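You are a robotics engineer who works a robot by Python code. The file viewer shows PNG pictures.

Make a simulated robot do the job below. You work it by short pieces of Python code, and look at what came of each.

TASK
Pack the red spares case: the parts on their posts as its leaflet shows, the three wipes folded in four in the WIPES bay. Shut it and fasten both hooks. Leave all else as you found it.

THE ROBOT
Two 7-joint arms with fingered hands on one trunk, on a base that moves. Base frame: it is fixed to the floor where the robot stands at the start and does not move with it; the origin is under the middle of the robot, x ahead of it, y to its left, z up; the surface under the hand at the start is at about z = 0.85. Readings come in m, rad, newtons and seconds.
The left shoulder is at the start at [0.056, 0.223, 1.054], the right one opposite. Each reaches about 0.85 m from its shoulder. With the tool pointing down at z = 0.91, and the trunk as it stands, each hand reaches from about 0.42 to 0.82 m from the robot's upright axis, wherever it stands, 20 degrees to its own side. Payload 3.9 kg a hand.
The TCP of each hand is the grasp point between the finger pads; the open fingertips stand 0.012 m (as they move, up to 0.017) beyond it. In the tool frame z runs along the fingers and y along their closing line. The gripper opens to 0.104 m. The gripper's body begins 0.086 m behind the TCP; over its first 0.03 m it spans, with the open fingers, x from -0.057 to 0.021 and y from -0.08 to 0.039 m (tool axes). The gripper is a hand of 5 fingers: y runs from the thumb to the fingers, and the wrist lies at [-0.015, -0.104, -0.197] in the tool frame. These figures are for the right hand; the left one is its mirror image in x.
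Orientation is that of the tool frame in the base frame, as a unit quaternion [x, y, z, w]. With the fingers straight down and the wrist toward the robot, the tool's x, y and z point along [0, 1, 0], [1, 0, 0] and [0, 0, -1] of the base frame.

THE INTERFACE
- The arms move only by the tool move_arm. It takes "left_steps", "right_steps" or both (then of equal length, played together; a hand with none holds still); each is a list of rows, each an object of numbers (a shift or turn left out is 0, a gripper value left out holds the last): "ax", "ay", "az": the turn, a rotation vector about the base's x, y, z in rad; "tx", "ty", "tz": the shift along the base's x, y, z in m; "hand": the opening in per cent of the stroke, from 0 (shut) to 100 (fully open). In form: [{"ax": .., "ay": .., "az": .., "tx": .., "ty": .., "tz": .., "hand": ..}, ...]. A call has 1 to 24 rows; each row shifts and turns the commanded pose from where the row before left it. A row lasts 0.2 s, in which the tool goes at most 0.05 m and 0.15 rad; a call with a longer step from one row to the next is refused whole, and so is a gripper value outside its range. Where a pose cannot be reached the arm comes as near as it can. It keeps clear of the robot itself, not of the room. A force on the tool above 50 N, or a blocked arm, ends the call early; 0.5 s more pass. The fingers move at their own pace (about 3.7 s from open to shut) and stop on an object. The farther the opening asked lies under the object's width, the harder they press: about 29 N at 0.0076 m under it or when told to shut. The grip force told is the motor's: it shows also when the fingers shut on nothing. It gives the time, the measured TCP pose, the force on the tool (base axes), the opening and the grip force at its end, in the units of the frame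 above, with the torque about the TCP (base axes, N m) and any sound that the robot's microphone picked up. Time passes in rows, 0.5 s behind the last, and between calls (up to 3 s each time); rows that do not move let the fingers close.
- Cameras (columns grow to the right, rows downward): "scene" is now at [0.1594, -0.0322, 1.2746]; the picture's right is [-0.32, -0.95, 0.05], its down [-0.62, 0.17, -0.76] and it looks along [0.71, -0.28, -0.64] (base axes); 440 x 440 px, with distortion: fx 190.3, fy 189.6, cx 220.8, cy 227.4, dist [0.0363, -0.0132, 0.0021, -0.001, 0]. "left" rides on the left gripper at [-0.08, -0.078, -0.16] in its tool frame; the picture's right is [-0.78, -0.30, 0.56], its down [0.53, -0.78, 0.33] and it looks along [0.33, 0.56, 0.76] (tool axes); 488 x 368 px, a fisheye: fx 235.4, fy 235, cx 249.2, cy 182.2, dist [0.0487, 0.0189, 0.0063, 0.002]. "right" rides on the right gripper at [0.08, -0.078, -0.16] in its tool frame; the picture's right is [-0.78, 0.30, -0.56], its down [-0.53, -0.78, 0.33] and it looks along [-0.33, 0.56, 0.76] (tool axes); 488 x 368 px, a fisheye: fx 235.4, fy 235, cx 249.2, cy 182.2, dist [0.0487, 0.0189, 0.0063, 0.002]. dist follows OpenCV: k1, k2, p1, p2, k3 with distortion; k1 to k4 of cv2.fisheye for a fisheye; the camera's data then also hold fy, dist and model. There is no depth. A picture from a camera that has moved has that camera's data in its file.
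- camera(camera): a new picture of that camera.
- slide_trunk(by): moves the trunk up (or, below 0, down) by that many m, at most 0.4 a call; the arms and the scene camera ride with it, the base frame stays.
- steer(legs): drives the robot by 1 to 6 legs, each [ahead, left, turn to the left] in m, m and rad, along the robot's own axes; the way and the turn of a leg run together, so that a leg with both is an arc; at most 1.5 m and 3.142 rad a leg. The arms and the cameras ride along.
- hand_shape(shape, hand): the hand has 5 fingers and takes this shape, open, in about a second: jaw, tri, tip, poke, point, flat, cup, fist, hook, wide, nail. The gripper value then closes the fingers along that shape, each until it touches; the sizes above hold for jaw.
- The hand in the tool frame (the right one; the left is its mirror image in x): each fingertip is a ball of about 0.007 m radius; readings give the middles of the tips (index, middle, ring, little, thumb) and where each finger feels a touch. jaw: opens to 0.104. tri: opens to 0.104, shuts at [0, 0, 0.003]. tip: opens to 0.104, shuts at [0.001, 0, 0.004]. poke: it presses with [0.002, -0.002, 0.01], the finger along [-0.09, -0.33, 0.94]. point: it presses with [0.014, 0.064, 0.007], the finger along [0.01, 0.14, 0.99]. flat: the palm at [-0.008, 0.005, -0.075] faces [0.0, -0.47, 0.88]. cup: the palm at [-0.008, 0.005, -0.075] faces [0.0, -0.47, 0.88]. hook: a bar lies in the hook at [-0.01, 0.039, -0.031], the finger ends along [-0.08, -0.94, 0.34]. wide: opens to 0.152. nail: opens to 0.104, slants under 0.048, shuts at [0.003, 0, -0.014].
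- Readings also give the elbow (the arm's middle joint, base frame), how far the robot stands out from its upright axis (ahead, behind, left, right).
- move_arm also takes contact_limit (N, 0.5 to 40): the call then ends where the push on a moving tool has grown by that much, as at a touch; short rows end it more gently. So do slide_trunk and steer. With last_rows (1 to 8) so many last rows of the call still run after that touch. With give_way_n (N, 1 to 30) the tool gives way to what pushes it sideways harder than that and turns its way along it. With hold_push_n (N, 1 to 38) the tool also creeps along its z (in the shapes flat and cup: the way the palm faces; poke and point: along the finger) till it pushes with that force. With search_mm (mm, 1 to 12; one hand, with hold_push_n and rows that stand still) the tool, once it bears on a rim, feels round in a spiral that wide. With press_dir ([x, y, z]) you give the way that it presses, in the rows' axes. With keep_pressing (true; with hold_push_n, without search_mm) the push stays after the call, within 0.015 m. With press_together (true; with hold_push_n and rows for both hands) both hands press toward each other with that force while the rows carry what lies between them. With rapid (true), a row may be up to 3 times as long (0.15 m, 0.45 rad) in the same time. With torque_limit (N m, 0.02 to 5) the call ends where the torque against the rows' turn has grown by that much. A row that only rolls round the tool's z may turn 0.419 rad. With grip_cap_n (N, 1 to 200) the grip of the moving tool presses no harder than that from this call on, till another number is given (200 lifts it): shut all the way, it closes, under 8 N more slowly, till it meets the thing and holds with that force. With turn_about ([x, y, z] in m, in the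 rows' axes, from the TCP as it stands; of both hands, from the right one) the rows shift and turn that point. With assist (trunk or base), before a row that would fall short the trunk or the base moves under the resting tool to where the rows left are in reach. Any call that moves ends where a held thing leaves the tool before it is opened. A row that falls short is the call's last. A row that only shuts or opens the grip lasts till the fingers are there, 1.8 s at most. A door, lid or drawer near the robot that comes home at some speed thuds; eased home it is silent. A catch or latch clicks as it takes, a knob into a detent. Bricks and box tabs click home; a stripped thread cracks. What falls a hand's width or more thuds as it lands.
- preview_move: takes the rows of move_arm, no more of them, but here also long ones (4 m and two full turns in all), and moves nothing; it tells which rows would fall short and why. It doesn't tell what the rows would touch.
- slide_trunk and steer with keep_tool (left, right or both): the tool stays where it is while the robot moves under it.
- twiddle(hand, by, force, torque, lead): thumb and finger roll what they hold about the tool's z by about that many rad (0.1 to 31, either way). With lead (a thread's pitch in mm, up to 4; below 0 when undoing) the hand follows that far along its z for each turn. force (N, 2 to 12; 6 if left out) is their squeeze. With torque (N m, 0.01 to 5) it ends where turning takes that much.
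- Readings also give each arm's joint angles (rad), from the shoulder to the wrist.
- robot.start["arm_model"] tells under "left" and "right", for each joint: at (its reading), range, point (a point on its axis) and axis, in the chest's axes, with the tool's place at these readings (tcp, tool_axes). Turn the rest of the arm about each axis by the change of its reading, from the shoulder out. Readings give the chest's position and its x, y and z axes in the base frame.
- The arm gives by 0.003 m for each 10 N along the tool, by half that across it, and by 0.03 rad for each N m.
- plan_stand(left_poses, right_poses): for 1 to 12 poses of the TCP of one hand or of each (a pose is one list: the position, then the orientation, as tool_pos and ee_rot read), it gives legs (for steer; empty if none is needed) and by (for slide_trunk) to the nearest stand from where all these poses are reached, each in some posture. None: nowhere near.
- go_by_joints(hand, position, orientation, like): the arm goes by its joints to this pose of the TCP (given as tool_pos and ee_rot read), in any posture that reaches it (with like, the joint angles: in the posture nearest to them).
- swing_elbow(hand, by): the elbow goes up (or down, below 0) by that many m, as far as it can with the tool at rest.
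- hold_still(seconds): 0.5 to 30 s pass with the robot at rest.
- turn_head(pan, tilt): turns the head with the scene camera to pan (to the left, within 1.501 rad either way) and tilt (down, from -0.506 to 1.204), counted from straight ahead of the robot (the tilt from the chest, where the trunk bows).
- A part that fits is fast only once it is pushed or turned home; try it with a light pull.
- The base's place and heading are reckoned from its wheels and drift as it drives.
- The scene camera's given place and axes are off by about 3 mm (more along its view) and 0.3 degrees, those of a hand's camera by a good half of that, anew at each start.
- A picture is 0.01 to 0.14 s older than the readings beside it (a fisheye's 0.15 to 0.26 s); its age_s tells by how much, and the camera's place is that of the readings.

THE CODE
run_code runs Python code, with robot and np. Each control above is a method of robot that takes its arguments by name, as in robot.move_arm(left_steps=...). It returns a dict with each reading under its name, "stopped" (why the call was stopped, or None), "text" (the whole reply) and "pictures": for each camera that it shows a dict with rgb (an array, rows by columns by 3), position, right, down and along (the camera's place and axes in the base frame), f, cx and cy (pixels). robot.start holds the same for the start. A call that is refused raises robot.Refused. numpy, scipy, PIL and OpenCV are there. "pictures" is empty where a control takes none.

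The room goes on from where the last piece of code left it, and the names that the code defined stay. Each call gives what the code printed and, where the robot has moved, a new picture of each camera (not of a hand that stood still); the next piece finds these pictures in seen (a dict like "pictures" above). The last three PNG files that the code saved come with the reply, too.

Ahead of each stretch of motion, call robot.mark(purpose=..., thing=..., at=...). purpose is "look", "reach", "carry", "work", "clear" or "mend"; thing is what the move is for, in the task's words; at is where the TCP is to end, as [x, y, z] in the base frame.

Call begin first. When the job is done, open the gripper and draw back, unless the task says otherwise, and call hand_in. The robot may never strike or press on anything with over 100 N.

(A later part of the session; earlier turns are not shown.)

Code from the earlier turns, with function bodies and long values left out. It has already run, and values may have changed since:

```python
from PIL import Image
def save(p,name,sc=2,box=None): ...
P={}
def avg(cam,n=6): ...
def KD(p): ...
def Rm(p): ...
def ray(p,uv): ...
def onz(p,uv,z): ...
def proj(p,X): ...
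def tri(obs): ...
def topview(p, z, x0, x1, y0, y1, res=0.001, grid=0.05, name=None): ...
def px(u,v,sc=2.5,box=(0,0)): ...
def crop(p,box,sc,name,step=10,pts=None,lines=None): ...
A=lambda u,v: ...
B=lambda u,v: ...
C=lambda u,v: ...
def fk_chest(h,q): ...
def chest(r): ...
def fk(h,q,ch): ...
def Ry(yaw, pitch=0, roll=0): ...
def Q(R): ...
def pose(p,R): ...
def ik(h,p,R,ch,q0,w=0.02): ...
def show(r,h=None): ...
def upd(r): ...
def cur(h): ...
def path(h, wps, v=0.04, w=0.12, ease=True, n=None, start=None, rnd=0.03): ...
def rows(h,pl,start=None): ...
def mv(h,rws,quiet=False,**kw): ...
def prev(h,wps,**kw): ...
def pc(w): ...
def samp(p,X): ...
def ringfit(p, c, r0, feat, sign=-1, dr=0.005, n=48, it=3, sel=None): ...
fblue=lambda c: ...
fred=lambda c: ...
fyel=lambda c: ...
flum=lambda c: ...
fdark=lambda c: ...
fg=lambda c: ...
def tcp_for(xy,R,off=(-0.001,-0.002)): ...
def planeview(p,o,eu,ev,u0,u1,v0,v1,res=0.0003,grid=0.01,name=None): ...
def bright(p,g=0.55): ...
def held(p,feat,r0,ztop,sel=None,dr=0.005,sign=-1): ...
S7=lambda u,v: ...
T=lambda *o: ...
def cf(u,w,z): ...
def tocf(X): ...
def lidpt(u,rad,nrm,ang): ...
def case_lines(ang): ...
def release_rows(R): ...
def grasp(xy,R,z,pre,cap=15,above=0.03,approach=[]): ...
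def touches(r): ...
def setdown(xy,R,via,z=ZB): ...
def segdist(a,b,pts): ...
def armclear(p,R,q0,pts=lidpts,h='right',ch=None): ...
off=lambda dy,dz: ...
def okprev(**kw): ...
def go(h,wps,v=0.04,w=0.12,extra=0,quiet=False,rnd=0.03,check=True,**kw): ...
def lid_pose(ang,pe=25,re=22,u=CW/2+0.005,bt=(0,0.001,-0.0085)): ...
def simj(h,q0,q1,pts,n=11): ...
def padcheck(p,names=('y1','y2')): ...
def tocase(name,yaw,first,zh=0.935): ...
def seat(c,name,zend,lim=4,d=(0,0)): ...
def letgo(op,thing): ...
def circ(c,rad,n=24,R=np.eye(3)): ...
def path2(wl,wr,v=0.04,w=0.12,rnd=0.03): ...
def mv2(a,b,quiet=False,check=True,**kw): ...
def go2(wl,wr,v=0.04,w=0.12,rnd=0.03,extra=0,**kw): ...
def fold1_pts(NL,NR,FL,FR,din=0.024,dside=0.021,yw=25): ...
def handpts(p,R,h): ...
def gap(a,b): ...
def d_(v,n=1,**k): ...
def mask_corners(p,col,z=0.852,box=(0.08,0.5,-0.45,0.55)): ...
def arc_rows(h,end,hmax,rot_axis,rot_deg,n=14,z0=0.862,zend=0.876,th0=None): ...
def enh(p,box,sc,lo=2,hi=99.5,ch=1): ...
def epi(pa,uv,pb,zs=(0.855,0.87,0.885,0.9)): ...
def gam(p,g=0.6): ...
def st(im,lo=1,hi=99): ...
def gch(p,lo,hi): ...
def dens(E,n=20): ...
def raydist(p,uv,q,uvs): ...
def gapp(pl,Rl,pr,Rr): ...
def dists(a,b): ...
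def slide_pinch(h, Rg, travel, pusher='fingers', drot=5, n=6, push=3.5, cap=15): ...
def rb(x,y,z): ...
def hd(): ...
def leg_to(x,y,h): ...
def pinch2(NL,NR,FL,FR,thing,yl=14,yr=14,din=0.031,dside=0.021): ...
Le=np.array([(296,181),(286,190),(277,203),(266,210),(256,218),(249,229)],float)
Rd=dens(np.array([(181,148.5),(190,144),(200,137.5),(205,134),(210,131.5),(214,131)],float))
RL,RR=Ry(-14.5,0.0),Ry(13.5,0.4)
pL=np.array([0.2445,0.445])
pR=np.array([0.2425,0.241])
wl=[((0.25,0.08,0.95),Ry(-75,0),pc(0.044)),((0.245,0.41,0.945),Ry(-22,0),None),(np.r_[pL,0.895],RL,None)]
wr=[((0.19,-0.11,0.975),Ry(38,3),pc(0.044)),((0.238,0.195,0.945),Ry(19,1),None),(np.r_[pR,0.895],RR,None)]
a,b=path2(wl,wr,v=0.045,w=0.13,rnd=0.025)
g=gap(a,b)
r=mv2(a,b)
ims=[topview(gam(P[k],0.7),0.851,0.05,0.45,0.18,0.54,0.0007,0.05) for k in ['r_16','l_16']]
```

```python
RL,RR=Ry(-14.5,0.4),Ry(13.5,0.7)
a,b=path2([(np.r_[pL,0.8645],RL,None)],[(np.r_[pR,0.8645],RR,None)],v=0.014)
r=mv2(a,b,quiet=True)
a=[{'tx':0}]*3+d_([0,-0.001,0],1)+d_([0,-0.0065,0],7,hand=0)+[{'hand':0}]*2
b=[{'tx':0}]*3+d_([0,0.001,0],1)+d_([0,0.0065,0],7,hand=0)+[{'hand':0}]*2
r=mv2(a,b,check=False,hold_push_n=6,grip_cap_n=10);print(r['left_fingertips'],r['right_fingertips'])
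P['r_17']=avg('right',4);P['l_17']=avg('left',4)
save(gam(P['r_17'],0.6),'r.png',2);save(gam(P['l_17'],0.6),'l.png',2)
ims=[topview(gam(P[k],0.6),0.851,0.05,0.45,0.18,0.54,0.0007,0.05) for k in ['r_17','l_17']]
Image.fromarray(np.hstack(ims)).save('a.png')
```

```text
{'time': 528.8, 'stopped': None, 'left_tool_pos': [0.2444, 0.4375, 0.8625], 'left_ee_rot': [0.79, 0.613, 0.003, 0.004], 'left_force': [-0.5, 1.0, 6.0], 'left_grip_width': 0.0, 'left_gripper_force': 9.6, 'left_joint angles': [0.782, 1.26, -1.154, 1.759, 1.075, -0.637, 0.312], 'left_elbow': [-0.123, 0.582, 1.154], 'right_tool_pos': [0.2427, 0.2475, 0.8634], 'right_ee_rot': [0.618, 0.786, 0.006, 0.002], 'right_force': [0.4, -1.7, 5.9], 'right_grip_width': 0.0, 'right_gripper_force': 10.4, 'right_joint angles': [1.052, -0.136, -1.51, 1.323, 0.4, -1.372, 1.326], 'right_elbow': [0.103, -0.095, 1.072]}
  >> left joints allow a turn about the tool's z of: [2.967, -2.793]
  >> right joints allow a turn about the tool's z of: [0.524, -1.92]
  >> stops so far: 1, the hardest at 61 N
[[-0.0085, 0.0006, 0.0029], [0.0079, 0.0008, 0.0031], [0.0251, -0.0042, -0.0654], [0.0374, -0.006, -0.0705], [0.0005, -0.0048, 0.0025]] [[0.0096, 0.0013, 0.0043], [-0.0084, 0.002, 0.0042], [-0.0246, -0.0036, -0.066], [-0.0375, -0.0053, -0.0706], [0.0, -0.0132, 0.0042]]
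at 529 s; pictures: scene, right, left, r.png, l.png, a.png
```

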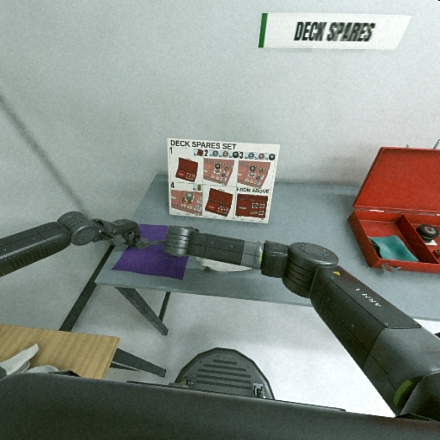

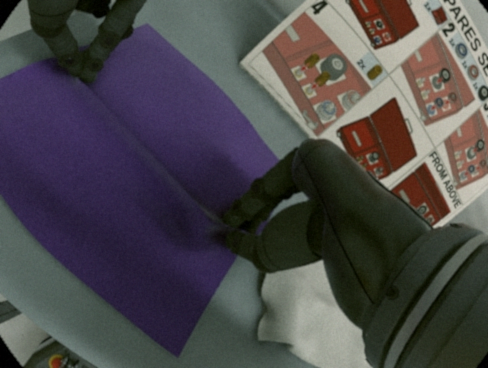

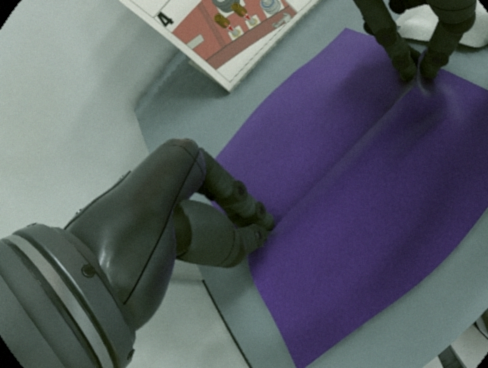

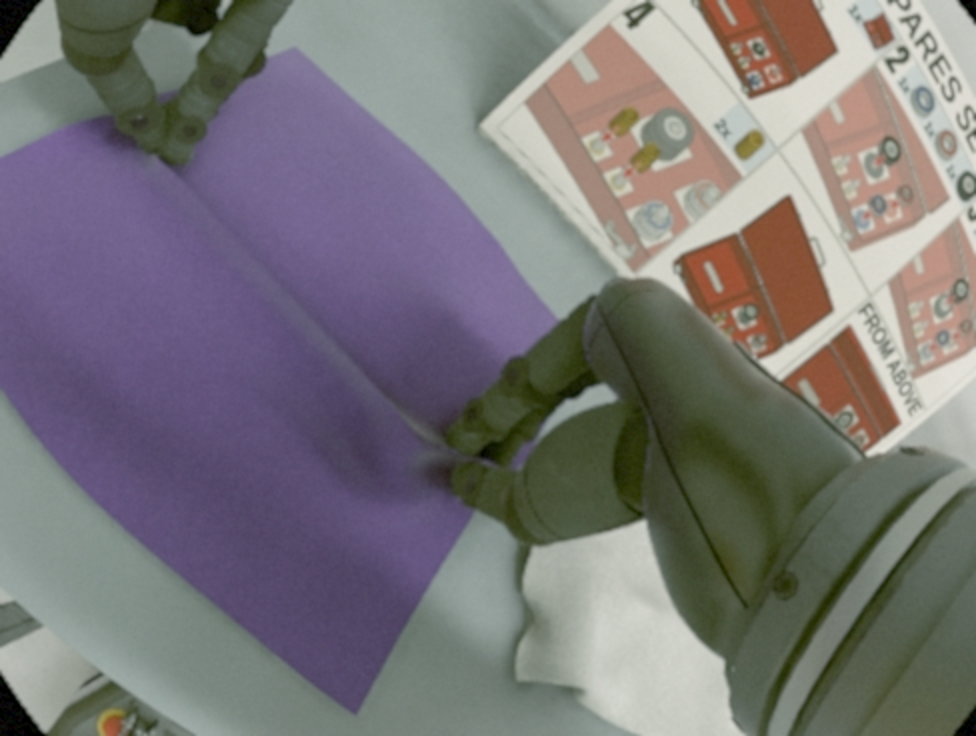

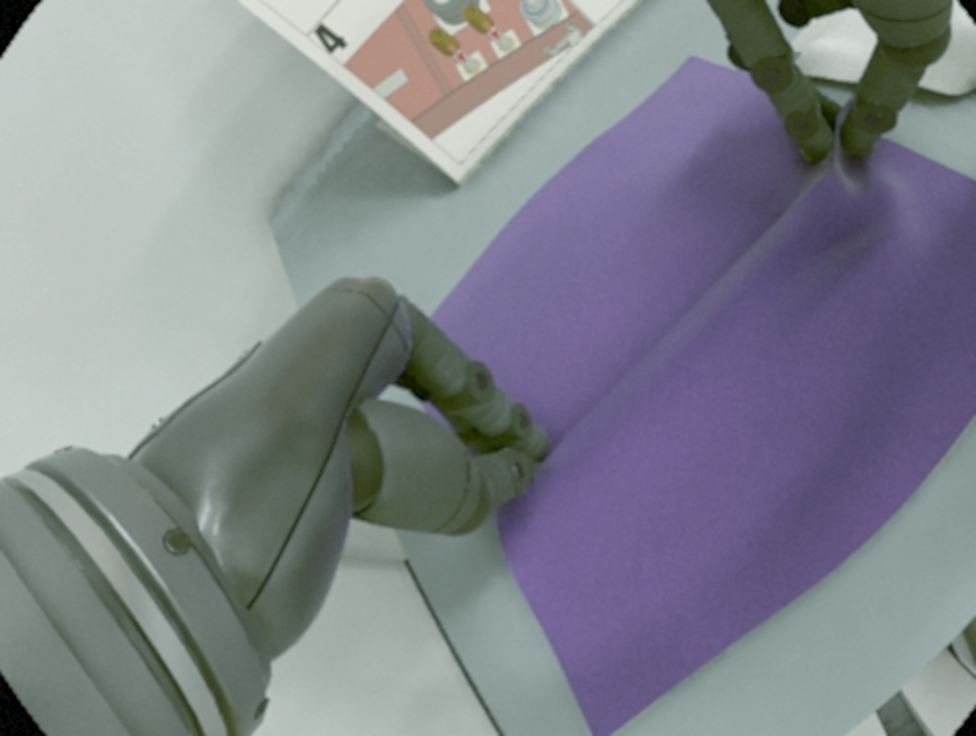

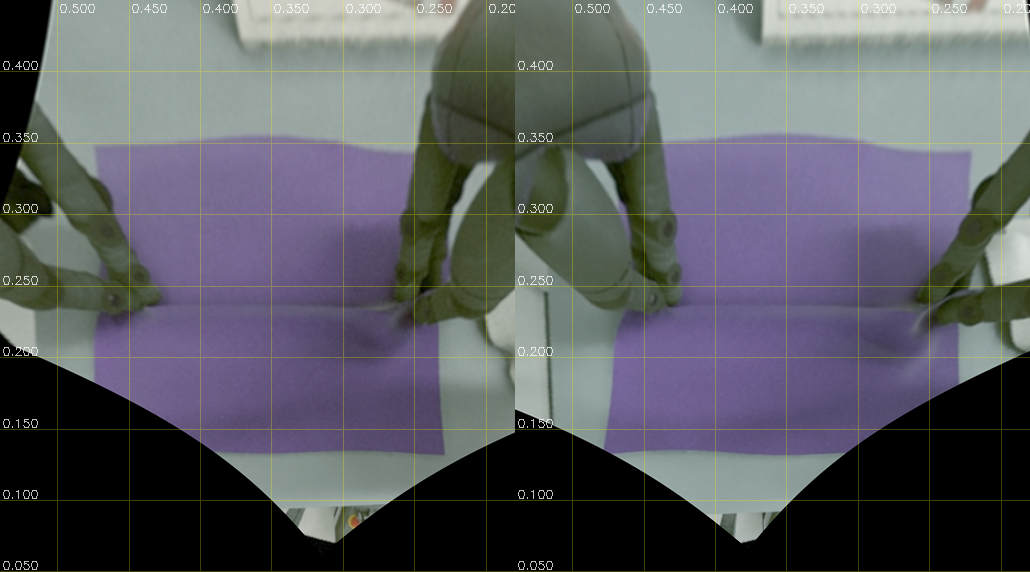

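```python
robot.mark(purpose='work',thing='purple wipe',at=[0.25,0.248,0.893])
a=d_([0.006,-0.001,0.03],3);b=d_([0.006,0.001,0.03],3)
r=mv2(a,b);print(r['left_fingertips'],r['right_fingertips'])
P['r_18']=avg('right',4);P['l_18']=avg('left',4)
save(gam(P['r_18'],0.6),'r.png',2);save(gam(P['l_18'],0.6),'l.png',2)
ims=[topview(gam(P[k],0.6),0.851,0.05,0.45,0.18,0.54,0.0007,0.05) for k in ['r_18','l_18']]
Image.fromarray(np.hstack(ims)).save('a.png')
```

```text
{'time': 530.0, 'stopped': None, 'left_tool_pos': [0.2507, 0.4361, 0.8887], 'left_ee_rot': [0.791, 0.612, 0.002, 0.004], 'left_force': [0.0, 0.0, -0.3], 'left_grip_width': 0.0, 'left_gripper_force': 3.1, 'left_joint angles': [0.827, 1.274, -1.127, 1.789, 1.121, -0.705, 0.297], 'left_elbow': [-0.122, 0.584, 1.161], 'right_tool_pos': [0.2492, 0.2492, 0.8897], 'right_ee_rot': [0.618, 0.786, 0.005, 0.002], 'right_force': [0.0, -0.8, 0.0], 'right_grip_width': 0.0, 'right_gripper_force': 9.8, 'right_joint angles': [1.115, -0.136, -1.501, 1.346, 0.461, -1.403, 1.323], 'right_elbow': [0.112, -0.095, 1.09]}
  >> left joints allow a turn about the tool's z of: [2.967, -2.793]
  >> right joints allow a turn about the tool's z of: [0.524, -2.094]
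  >> stops so far: 1, the hardest at 61 N
[[-0.0087, 0.0016, 0.003], [0.0085, 0.0007, 0.0026], [0.0251, -0.0042, -0.0654], [0.0374, -0.006, -0.0705], [0.0002, -0.0041, 0.0022]] [[0.01, 0.0005, 0.0024], [-0.0084, 0.0033, 0.0042], [-0.0246, -0.0036, -0.066], [-0.0375, -0.0053, -0.0706], [0.0, -0.0132, 0.0042]]
at 530 s; pictures: scene, right, left, r.png, l.png, a.png
```

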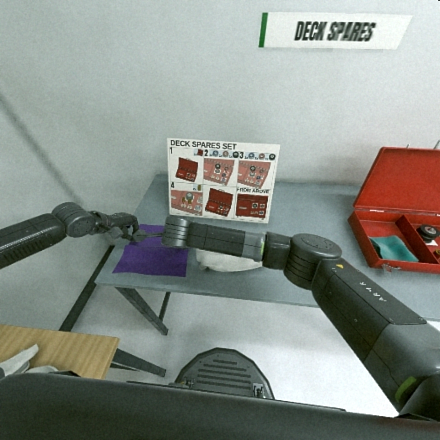

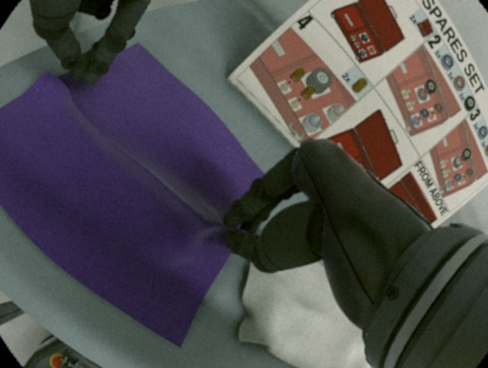

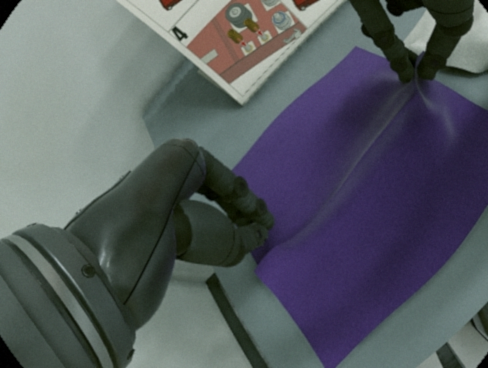

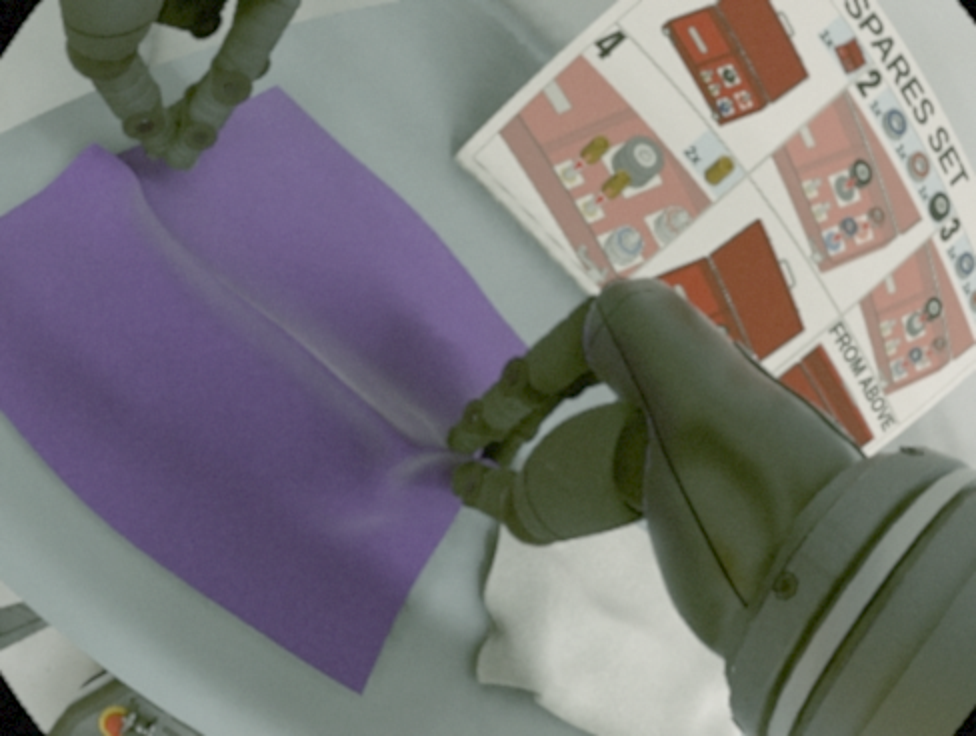

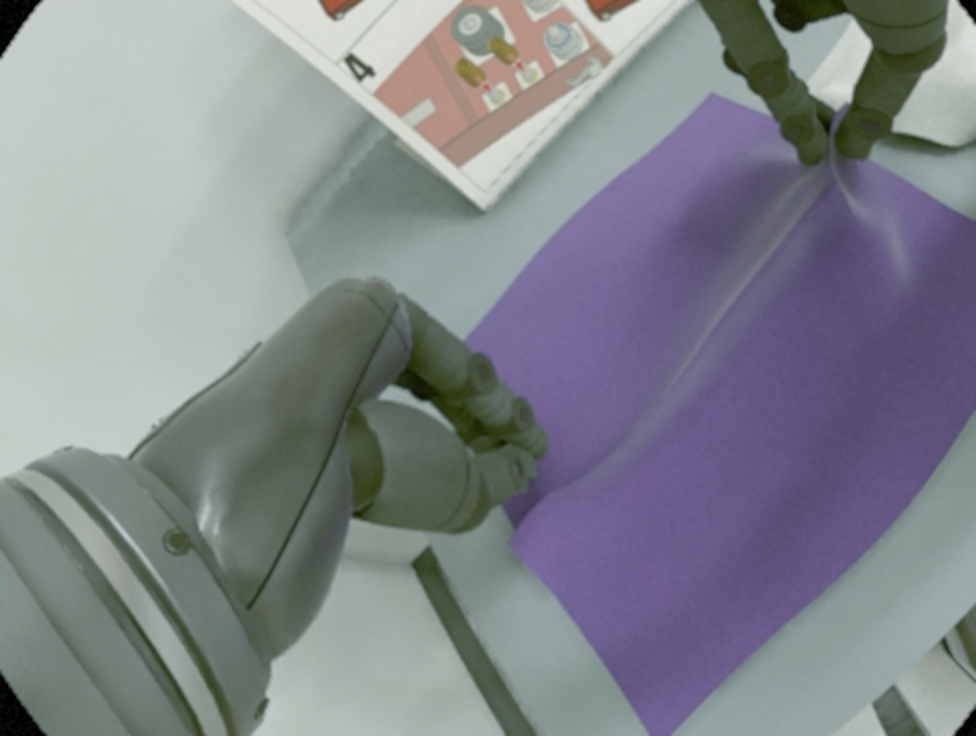

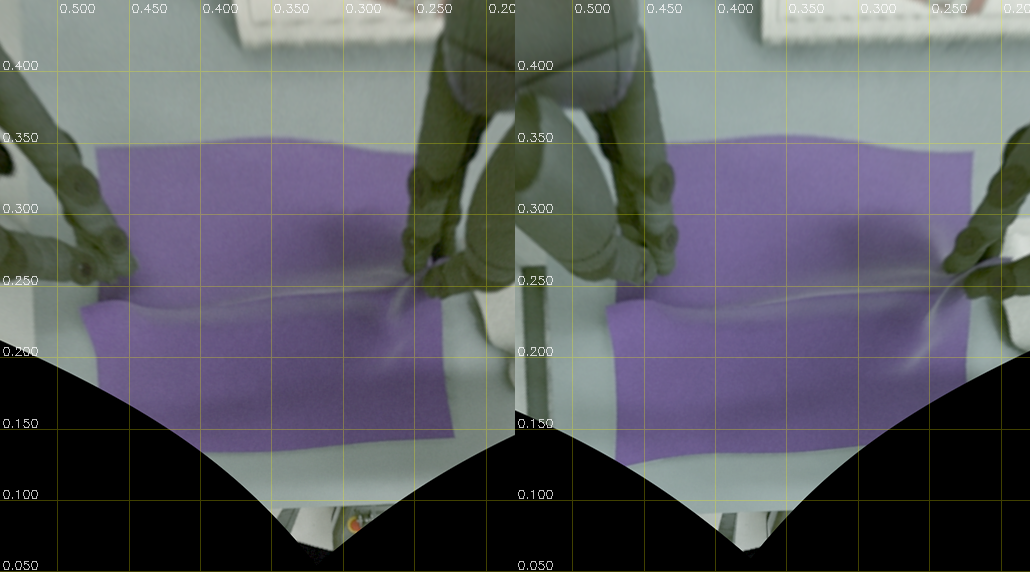

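```python
print(tri([(P['r_18'],(47,72.5)),(P['l_18'],(255,271))]),tri([(P['r_18'],(69,88)),(P['l_18'],(277,247))]))
robot.mark(purpose='mend',thing='purple wipe',at=[0.227,0.441,0.863])
RL=Ry(-13,0.8)
rw=rows('left',path('left',[((0.228,0.442,0.892),RL,pc(0.036))],v=0.008))+[{'tx':0}]*2
p1=np.array([0.228,0.442,0.892])
rw+=rows('left',path('left',[((0.227,0.442,0.8645),RL,None)],v=0.014,start=(p1,RL)),start=(p1,RL))
g=gap(rw,[{'tx':0}]*len(rw));print(g);assert g.min()>0.005
r=mv('left',rw,quiet=True)
P['r_19']=avg('right',4);P['l_19']=avg('left',4)
crop(gam(P['l_19'],0.5),(190,150,350,300),6,'l.png',step=20);crop(gam(P['r_19'],0.5),(0,40,150,170),6,'r.png',step=20)
```

```text
(array([0.2267, 0.4664, 0.8693]), [array([ 0.2, -0.2]), array([0.2, 0.2])]) (array([0.2288, 0.4352, 0.8753]), [array([-1.1,  0.9]), array([-0.9, -1.1])])
[0.012 0.013 0.015 0.017 0.017 0.017 0.017 0.018 0.019 0.021 0.022]
at 533 s; pictures: scene, left, l.png, r.png
```

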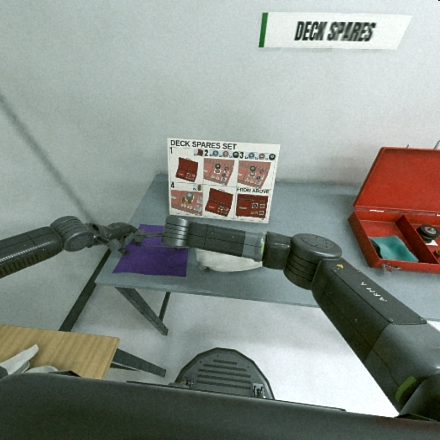

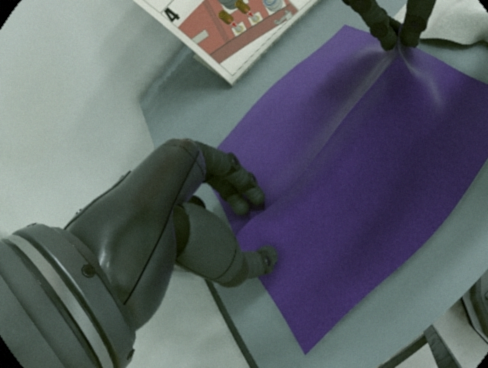

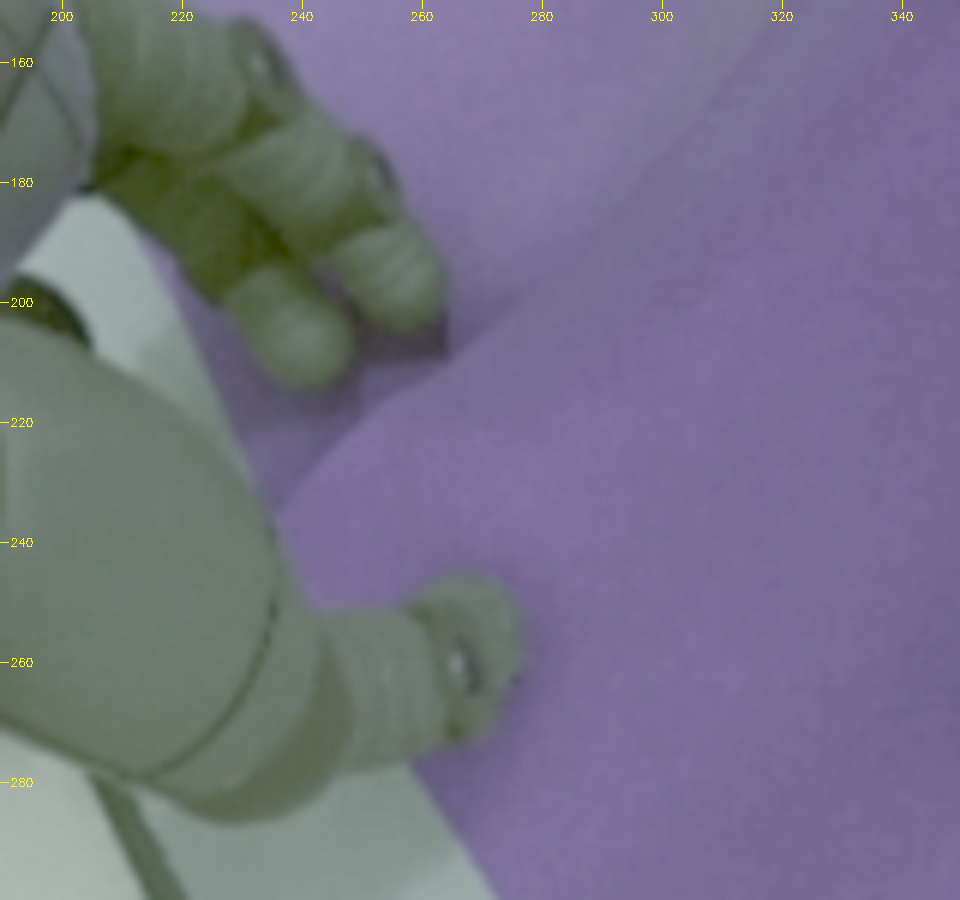

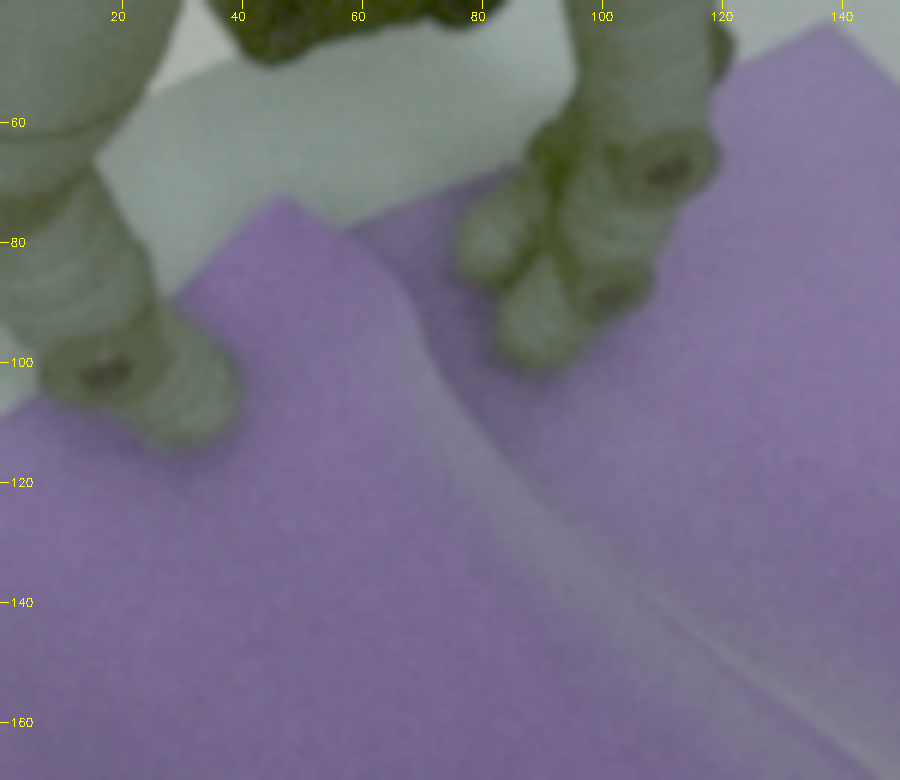

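```python
r=mv('left',[{'tx':0}]*3+d_([0,-0.004,0],5,hand=0)+[{'hand':0}]*2,hold_push_n=3,grip_cap_n=10,quiet=True);print(r['left_fingertips'])
p0,_=cur('left')
r=go('left',[((0.246,0.437,0.892),None,None)],v=0.012);print(r['left_fingertips'])
P['r_20']=avg('right',4);P['l_20']=avg('left',4)
save(gam(P['r_20'],0.6),'r.png',2);save(gam(P['l_20'],0.6),'l.png',2)
ims=[topview(gam(P[k],0.6),0.851,0.05,0.45,0.18,0.54,0.0007,0.05) for k in ['r_20','l_20']]
Image.fromarray(np.hstack(ims)).save('a.png')
```

```text
[[-0.0107, 0.0, 0.0025], [0.0093, 0.0027, 0.0053], [0.0246, -0.0047, -0.0666], [0.0379, -0.0059, -0.0709], [0.0009, -0.0104, 0.0044]]
{'time': 538.3, 'stopped': None, 'left_tool_pos': [0.2462, 0.4375, 0.8904], 'left_ee_rot': [0.781, 0.624, 0.005, 0.006], 'left_force': [-0.2, 0.1, -0.2], 'left_grip_width': 0.0, 'left_gripper_force': 9.7, 'left_joint angles': [0.801, 1.29, -1.11, 1.815, 1.077, -0.703, 0.36], 'left_elbow': [-0.127, 0.586, 1.163]}
  >> left joints allow a turn about the tool's z of: [2.967, -2.793]
  >> stops so far: 1, the hardest at 61 N
[[-0.0092, -0.0011, 0.0027], [0.0093, 0.0027, 0.0053], [0.0246, -0.0047, -0.0666], [0.0379, -0.0059, -0.0709], [0.0009, -0.0104, 0.0044]]
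at 538 s; pictures: scene, left, r.png, l.png, a.png
```

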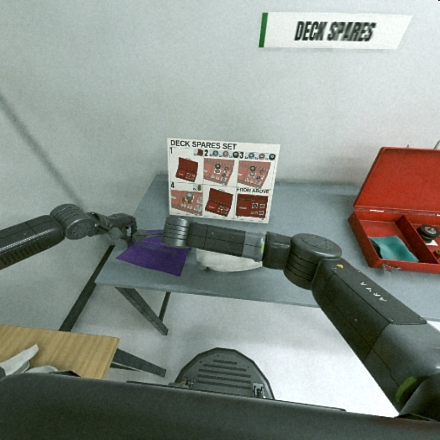

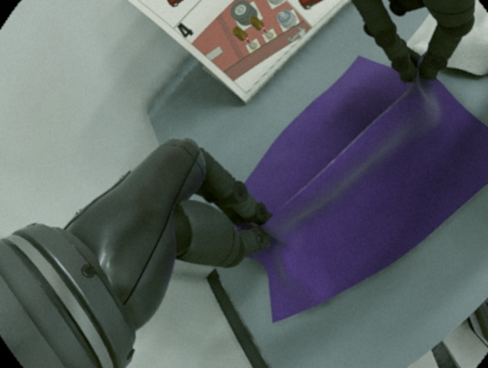

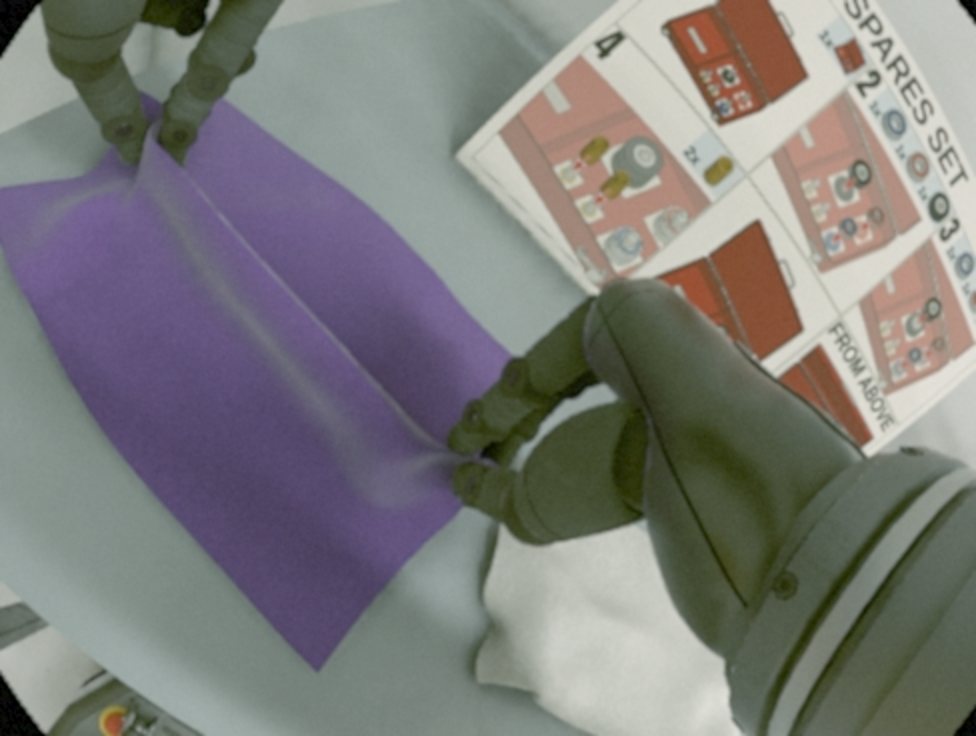

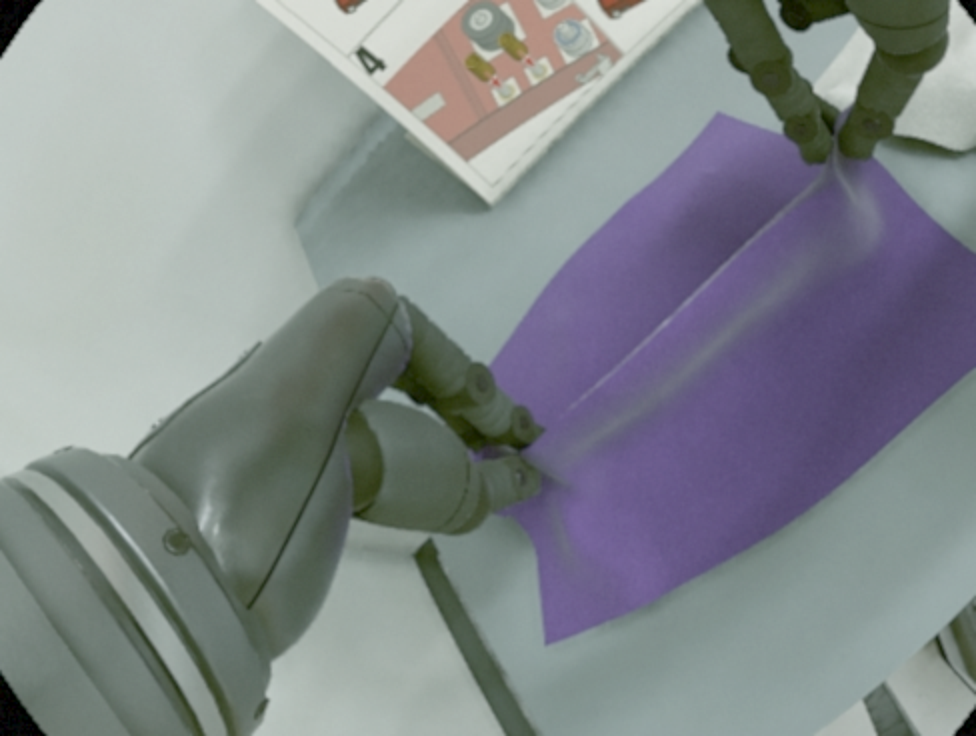

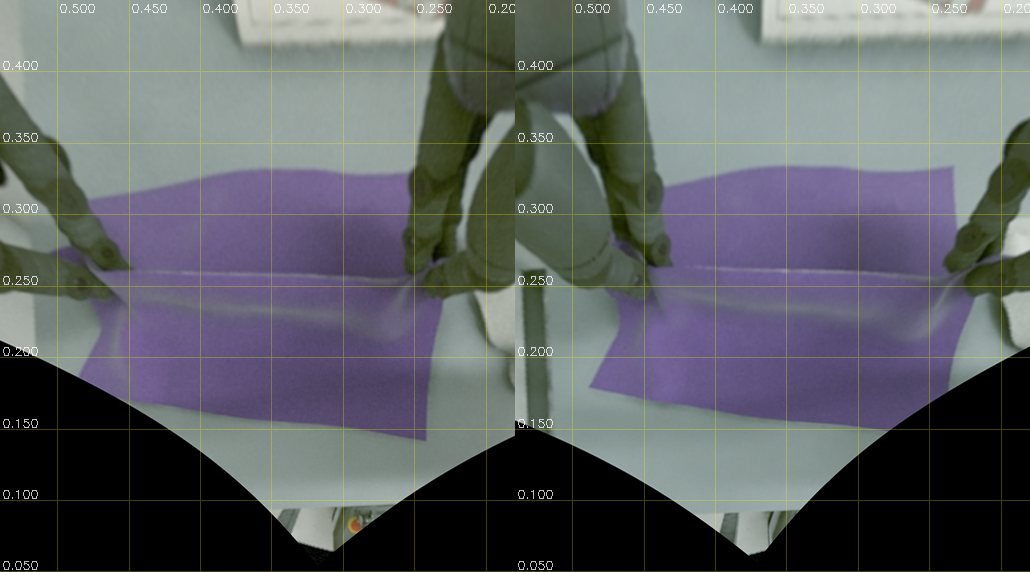

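```python
robot.mark(purpose='work',thing='purple wipe',at=[0.35,0.25,1.0])
RL2=Ry(-14,8);RR2=Ry(14,8)
wl=[((0.27,0.438,0.965),None,None),((0.35,0.439,0.992),RL2,None)]
wr=[((0.272,0.25,0.972),None,None),((0.352,0.251,1.005),RR2,None)]
a,b=path2(wl,wr,v=0.026,rnd=0.025);print(gap(a,b).min(),dists(a,b).max());assert gap(a,b).min()>0.005
r=mv2(a,b)
P['r_21']=avg('right',6);P['l_21']=avg('left',6);P['s_21']=avg('scene',6)
save(gam(P['r_21'],0.55),'r.png',2);save(gam(P['l_21'],0.55),'l.png',2);crop(gam(P['s_21'],0.6),(100,160,220,260),8,'s.png',step=20)
```

```text
0.01 0.189
{'time': 540.7, 'stopped': None, 'left_tool_pos': [0.3505, 0.4393, 0.9924], 'left_ee_rot': [0.786, 0.615, 0.042, 0.055], 'left_force': [0.0, 0.0, -0.1], 'left_grip_width': 0.0, 'left_gripper_force': 10.0, 'left_joint angles': [1.033, 1.107, -0.997, 1.573, 1.246, -0.866, 0.124], 'left_elbow': [-0.066, 0.564, 1.158], 'right_tool_pos': [0.3519, 0.2517, 1.0051], 'right_ee_rot': [0.616, 0.784, 0.059, 0.044], 'right_force': [-0.2, -0.6, 0.0], 'right_grip_width': 0.0, 'right_gripper_force': 10.1, 'right_joint angles': [1.396, -0.154, -1.466, 1.159, 0.625, -1.279, 1.204], 'right_elbow': [0.139, -0.088, 1.176]}
  >> left joints allow a turn about the tool's z of: [1.745, -3.142]
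  >> right joints allow a turn about the tool's z of: [0.524, -1.571]
  >> stops so far: 1, the hardest at 61 N
at 541 s; pictures: scene, right, left, r.png, l.png, s.png
```

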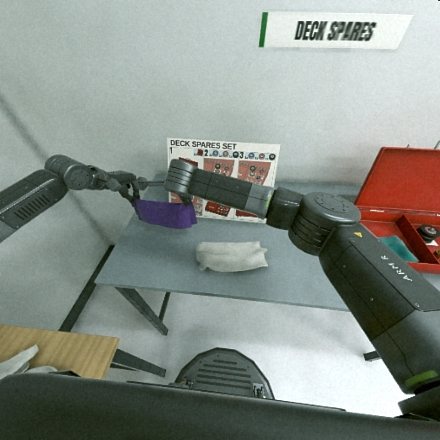

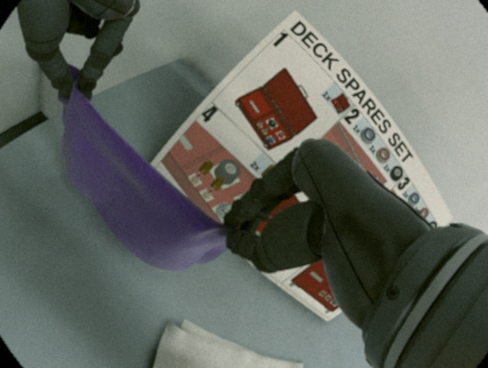

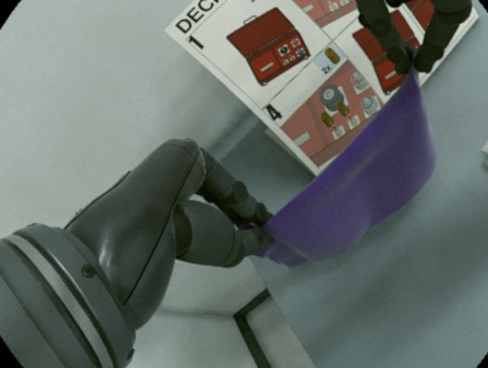

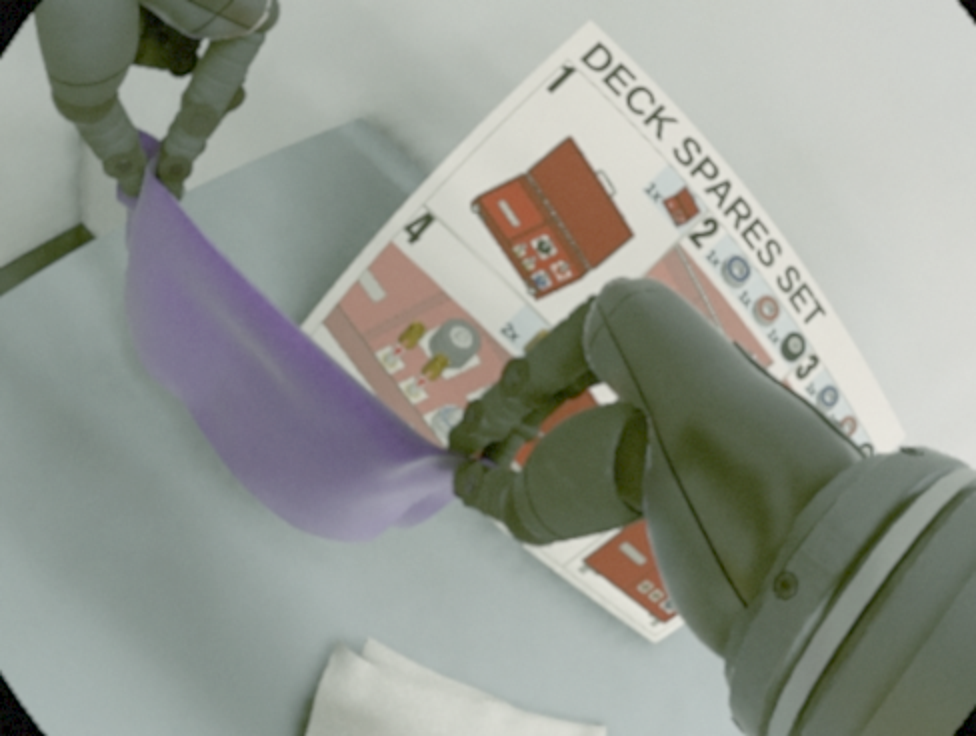

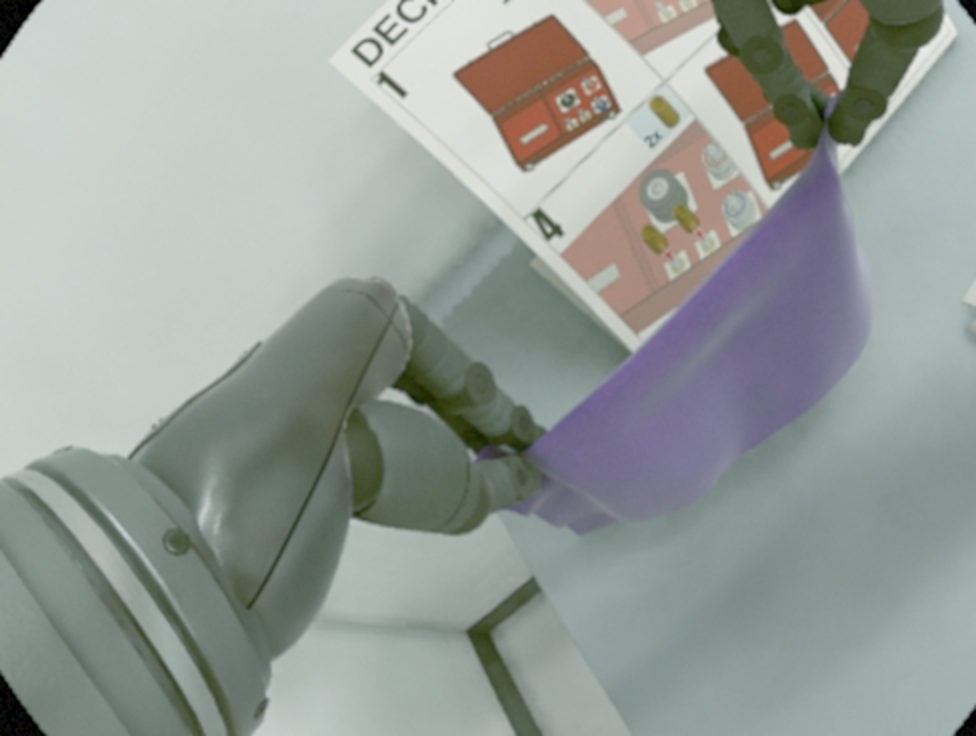

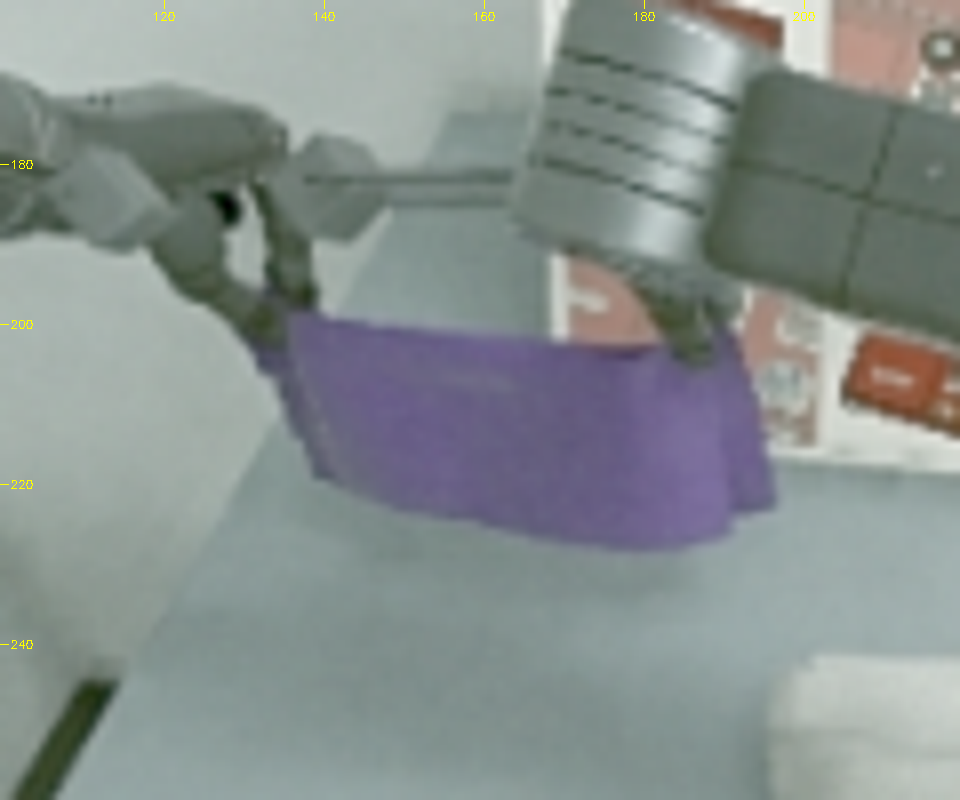

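```python
robot.mark(purpose='work',thing='purple wipe',at=[0.212,0.25,0.88])
prof=[(0.34,0.975,10),(0.298,0.94,16),(0.255,0.905,24),(0.224,0.884,30),(0.21,0.879,32)]
wl=[((x+0.002+0.012*i/4,0.441,z-0.013*(1-i/4)),Ry(-14,p),None) for i,(x,z,p) in enumerate(prof)]
wr=[((x+0.002,0.251,z),Ry(14,p),None) for x,z,p in prof]
a,b=path2(wl,wr,v=0.02,rnd=0.015);print(gap(a,b).min(),dists(a,b).max());assert gap(a,b).min()>0.005
r=mv2(a,b)
P['r_22']=avg('right',6);P['l_22']=avg('left',6);P['s_22']=avg('scene',6)
save(gam(P['r_22'],0.55),'r.png',2);save(gam(P['l_22'],0.55),'l.png',2)
ims=[topview(gam(P[k],0.6),0.853,0.1,0.4,0.18,0.54,0.0007,0.05) for k in ['s_22','r_22','l_22']]
Image.fromarray(np.hstack(ims)).save('a.png')
```

```text
0.023 0.19
{'time': 545.3, 'stopped': None, 'left_tool_pos': [0.2232, 0.4402, 0.878], 'left_ee_rot': [0.758, 0.591, 0.17, 0.217], 'left_force': [0.0, -0.5, -0.1], 'left_grip_width': 0.0, 'left_gripper_force': 9.9, 'left_joint angles': [-0.325, 1.154, -0.15, 1.874, 0.099, -0.072, 0.93], 'left_elbow': [-0.235, 0.569, 1.098], 'right_tool_pos': [0.2122, 0.2505, 0.8787], 'right_ee_rot': [0.591, 0.758, 0.217, 0.17], 'right_force': [0.0, -0.3, 0.2], 'right_grip_width': 0.0, 'right_gripper_force': 9.9, 'right_joint angles': [0.78, -0.082, -1.606, 1.553, -0.426, -1.461, 1.506], 'right_elbow': [0.051, -0.116, 0.999]}
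  >> left joints allow a turn about the tool's z of: [4.538, -2.793]
  >> right joints allow a turn about the tool's z of: [0.349, -1.92]
  >> stops so far: 1, the hardest at 61 N
at 545 s; pictures: scene, right, left, r.png, l.png, a.png
```

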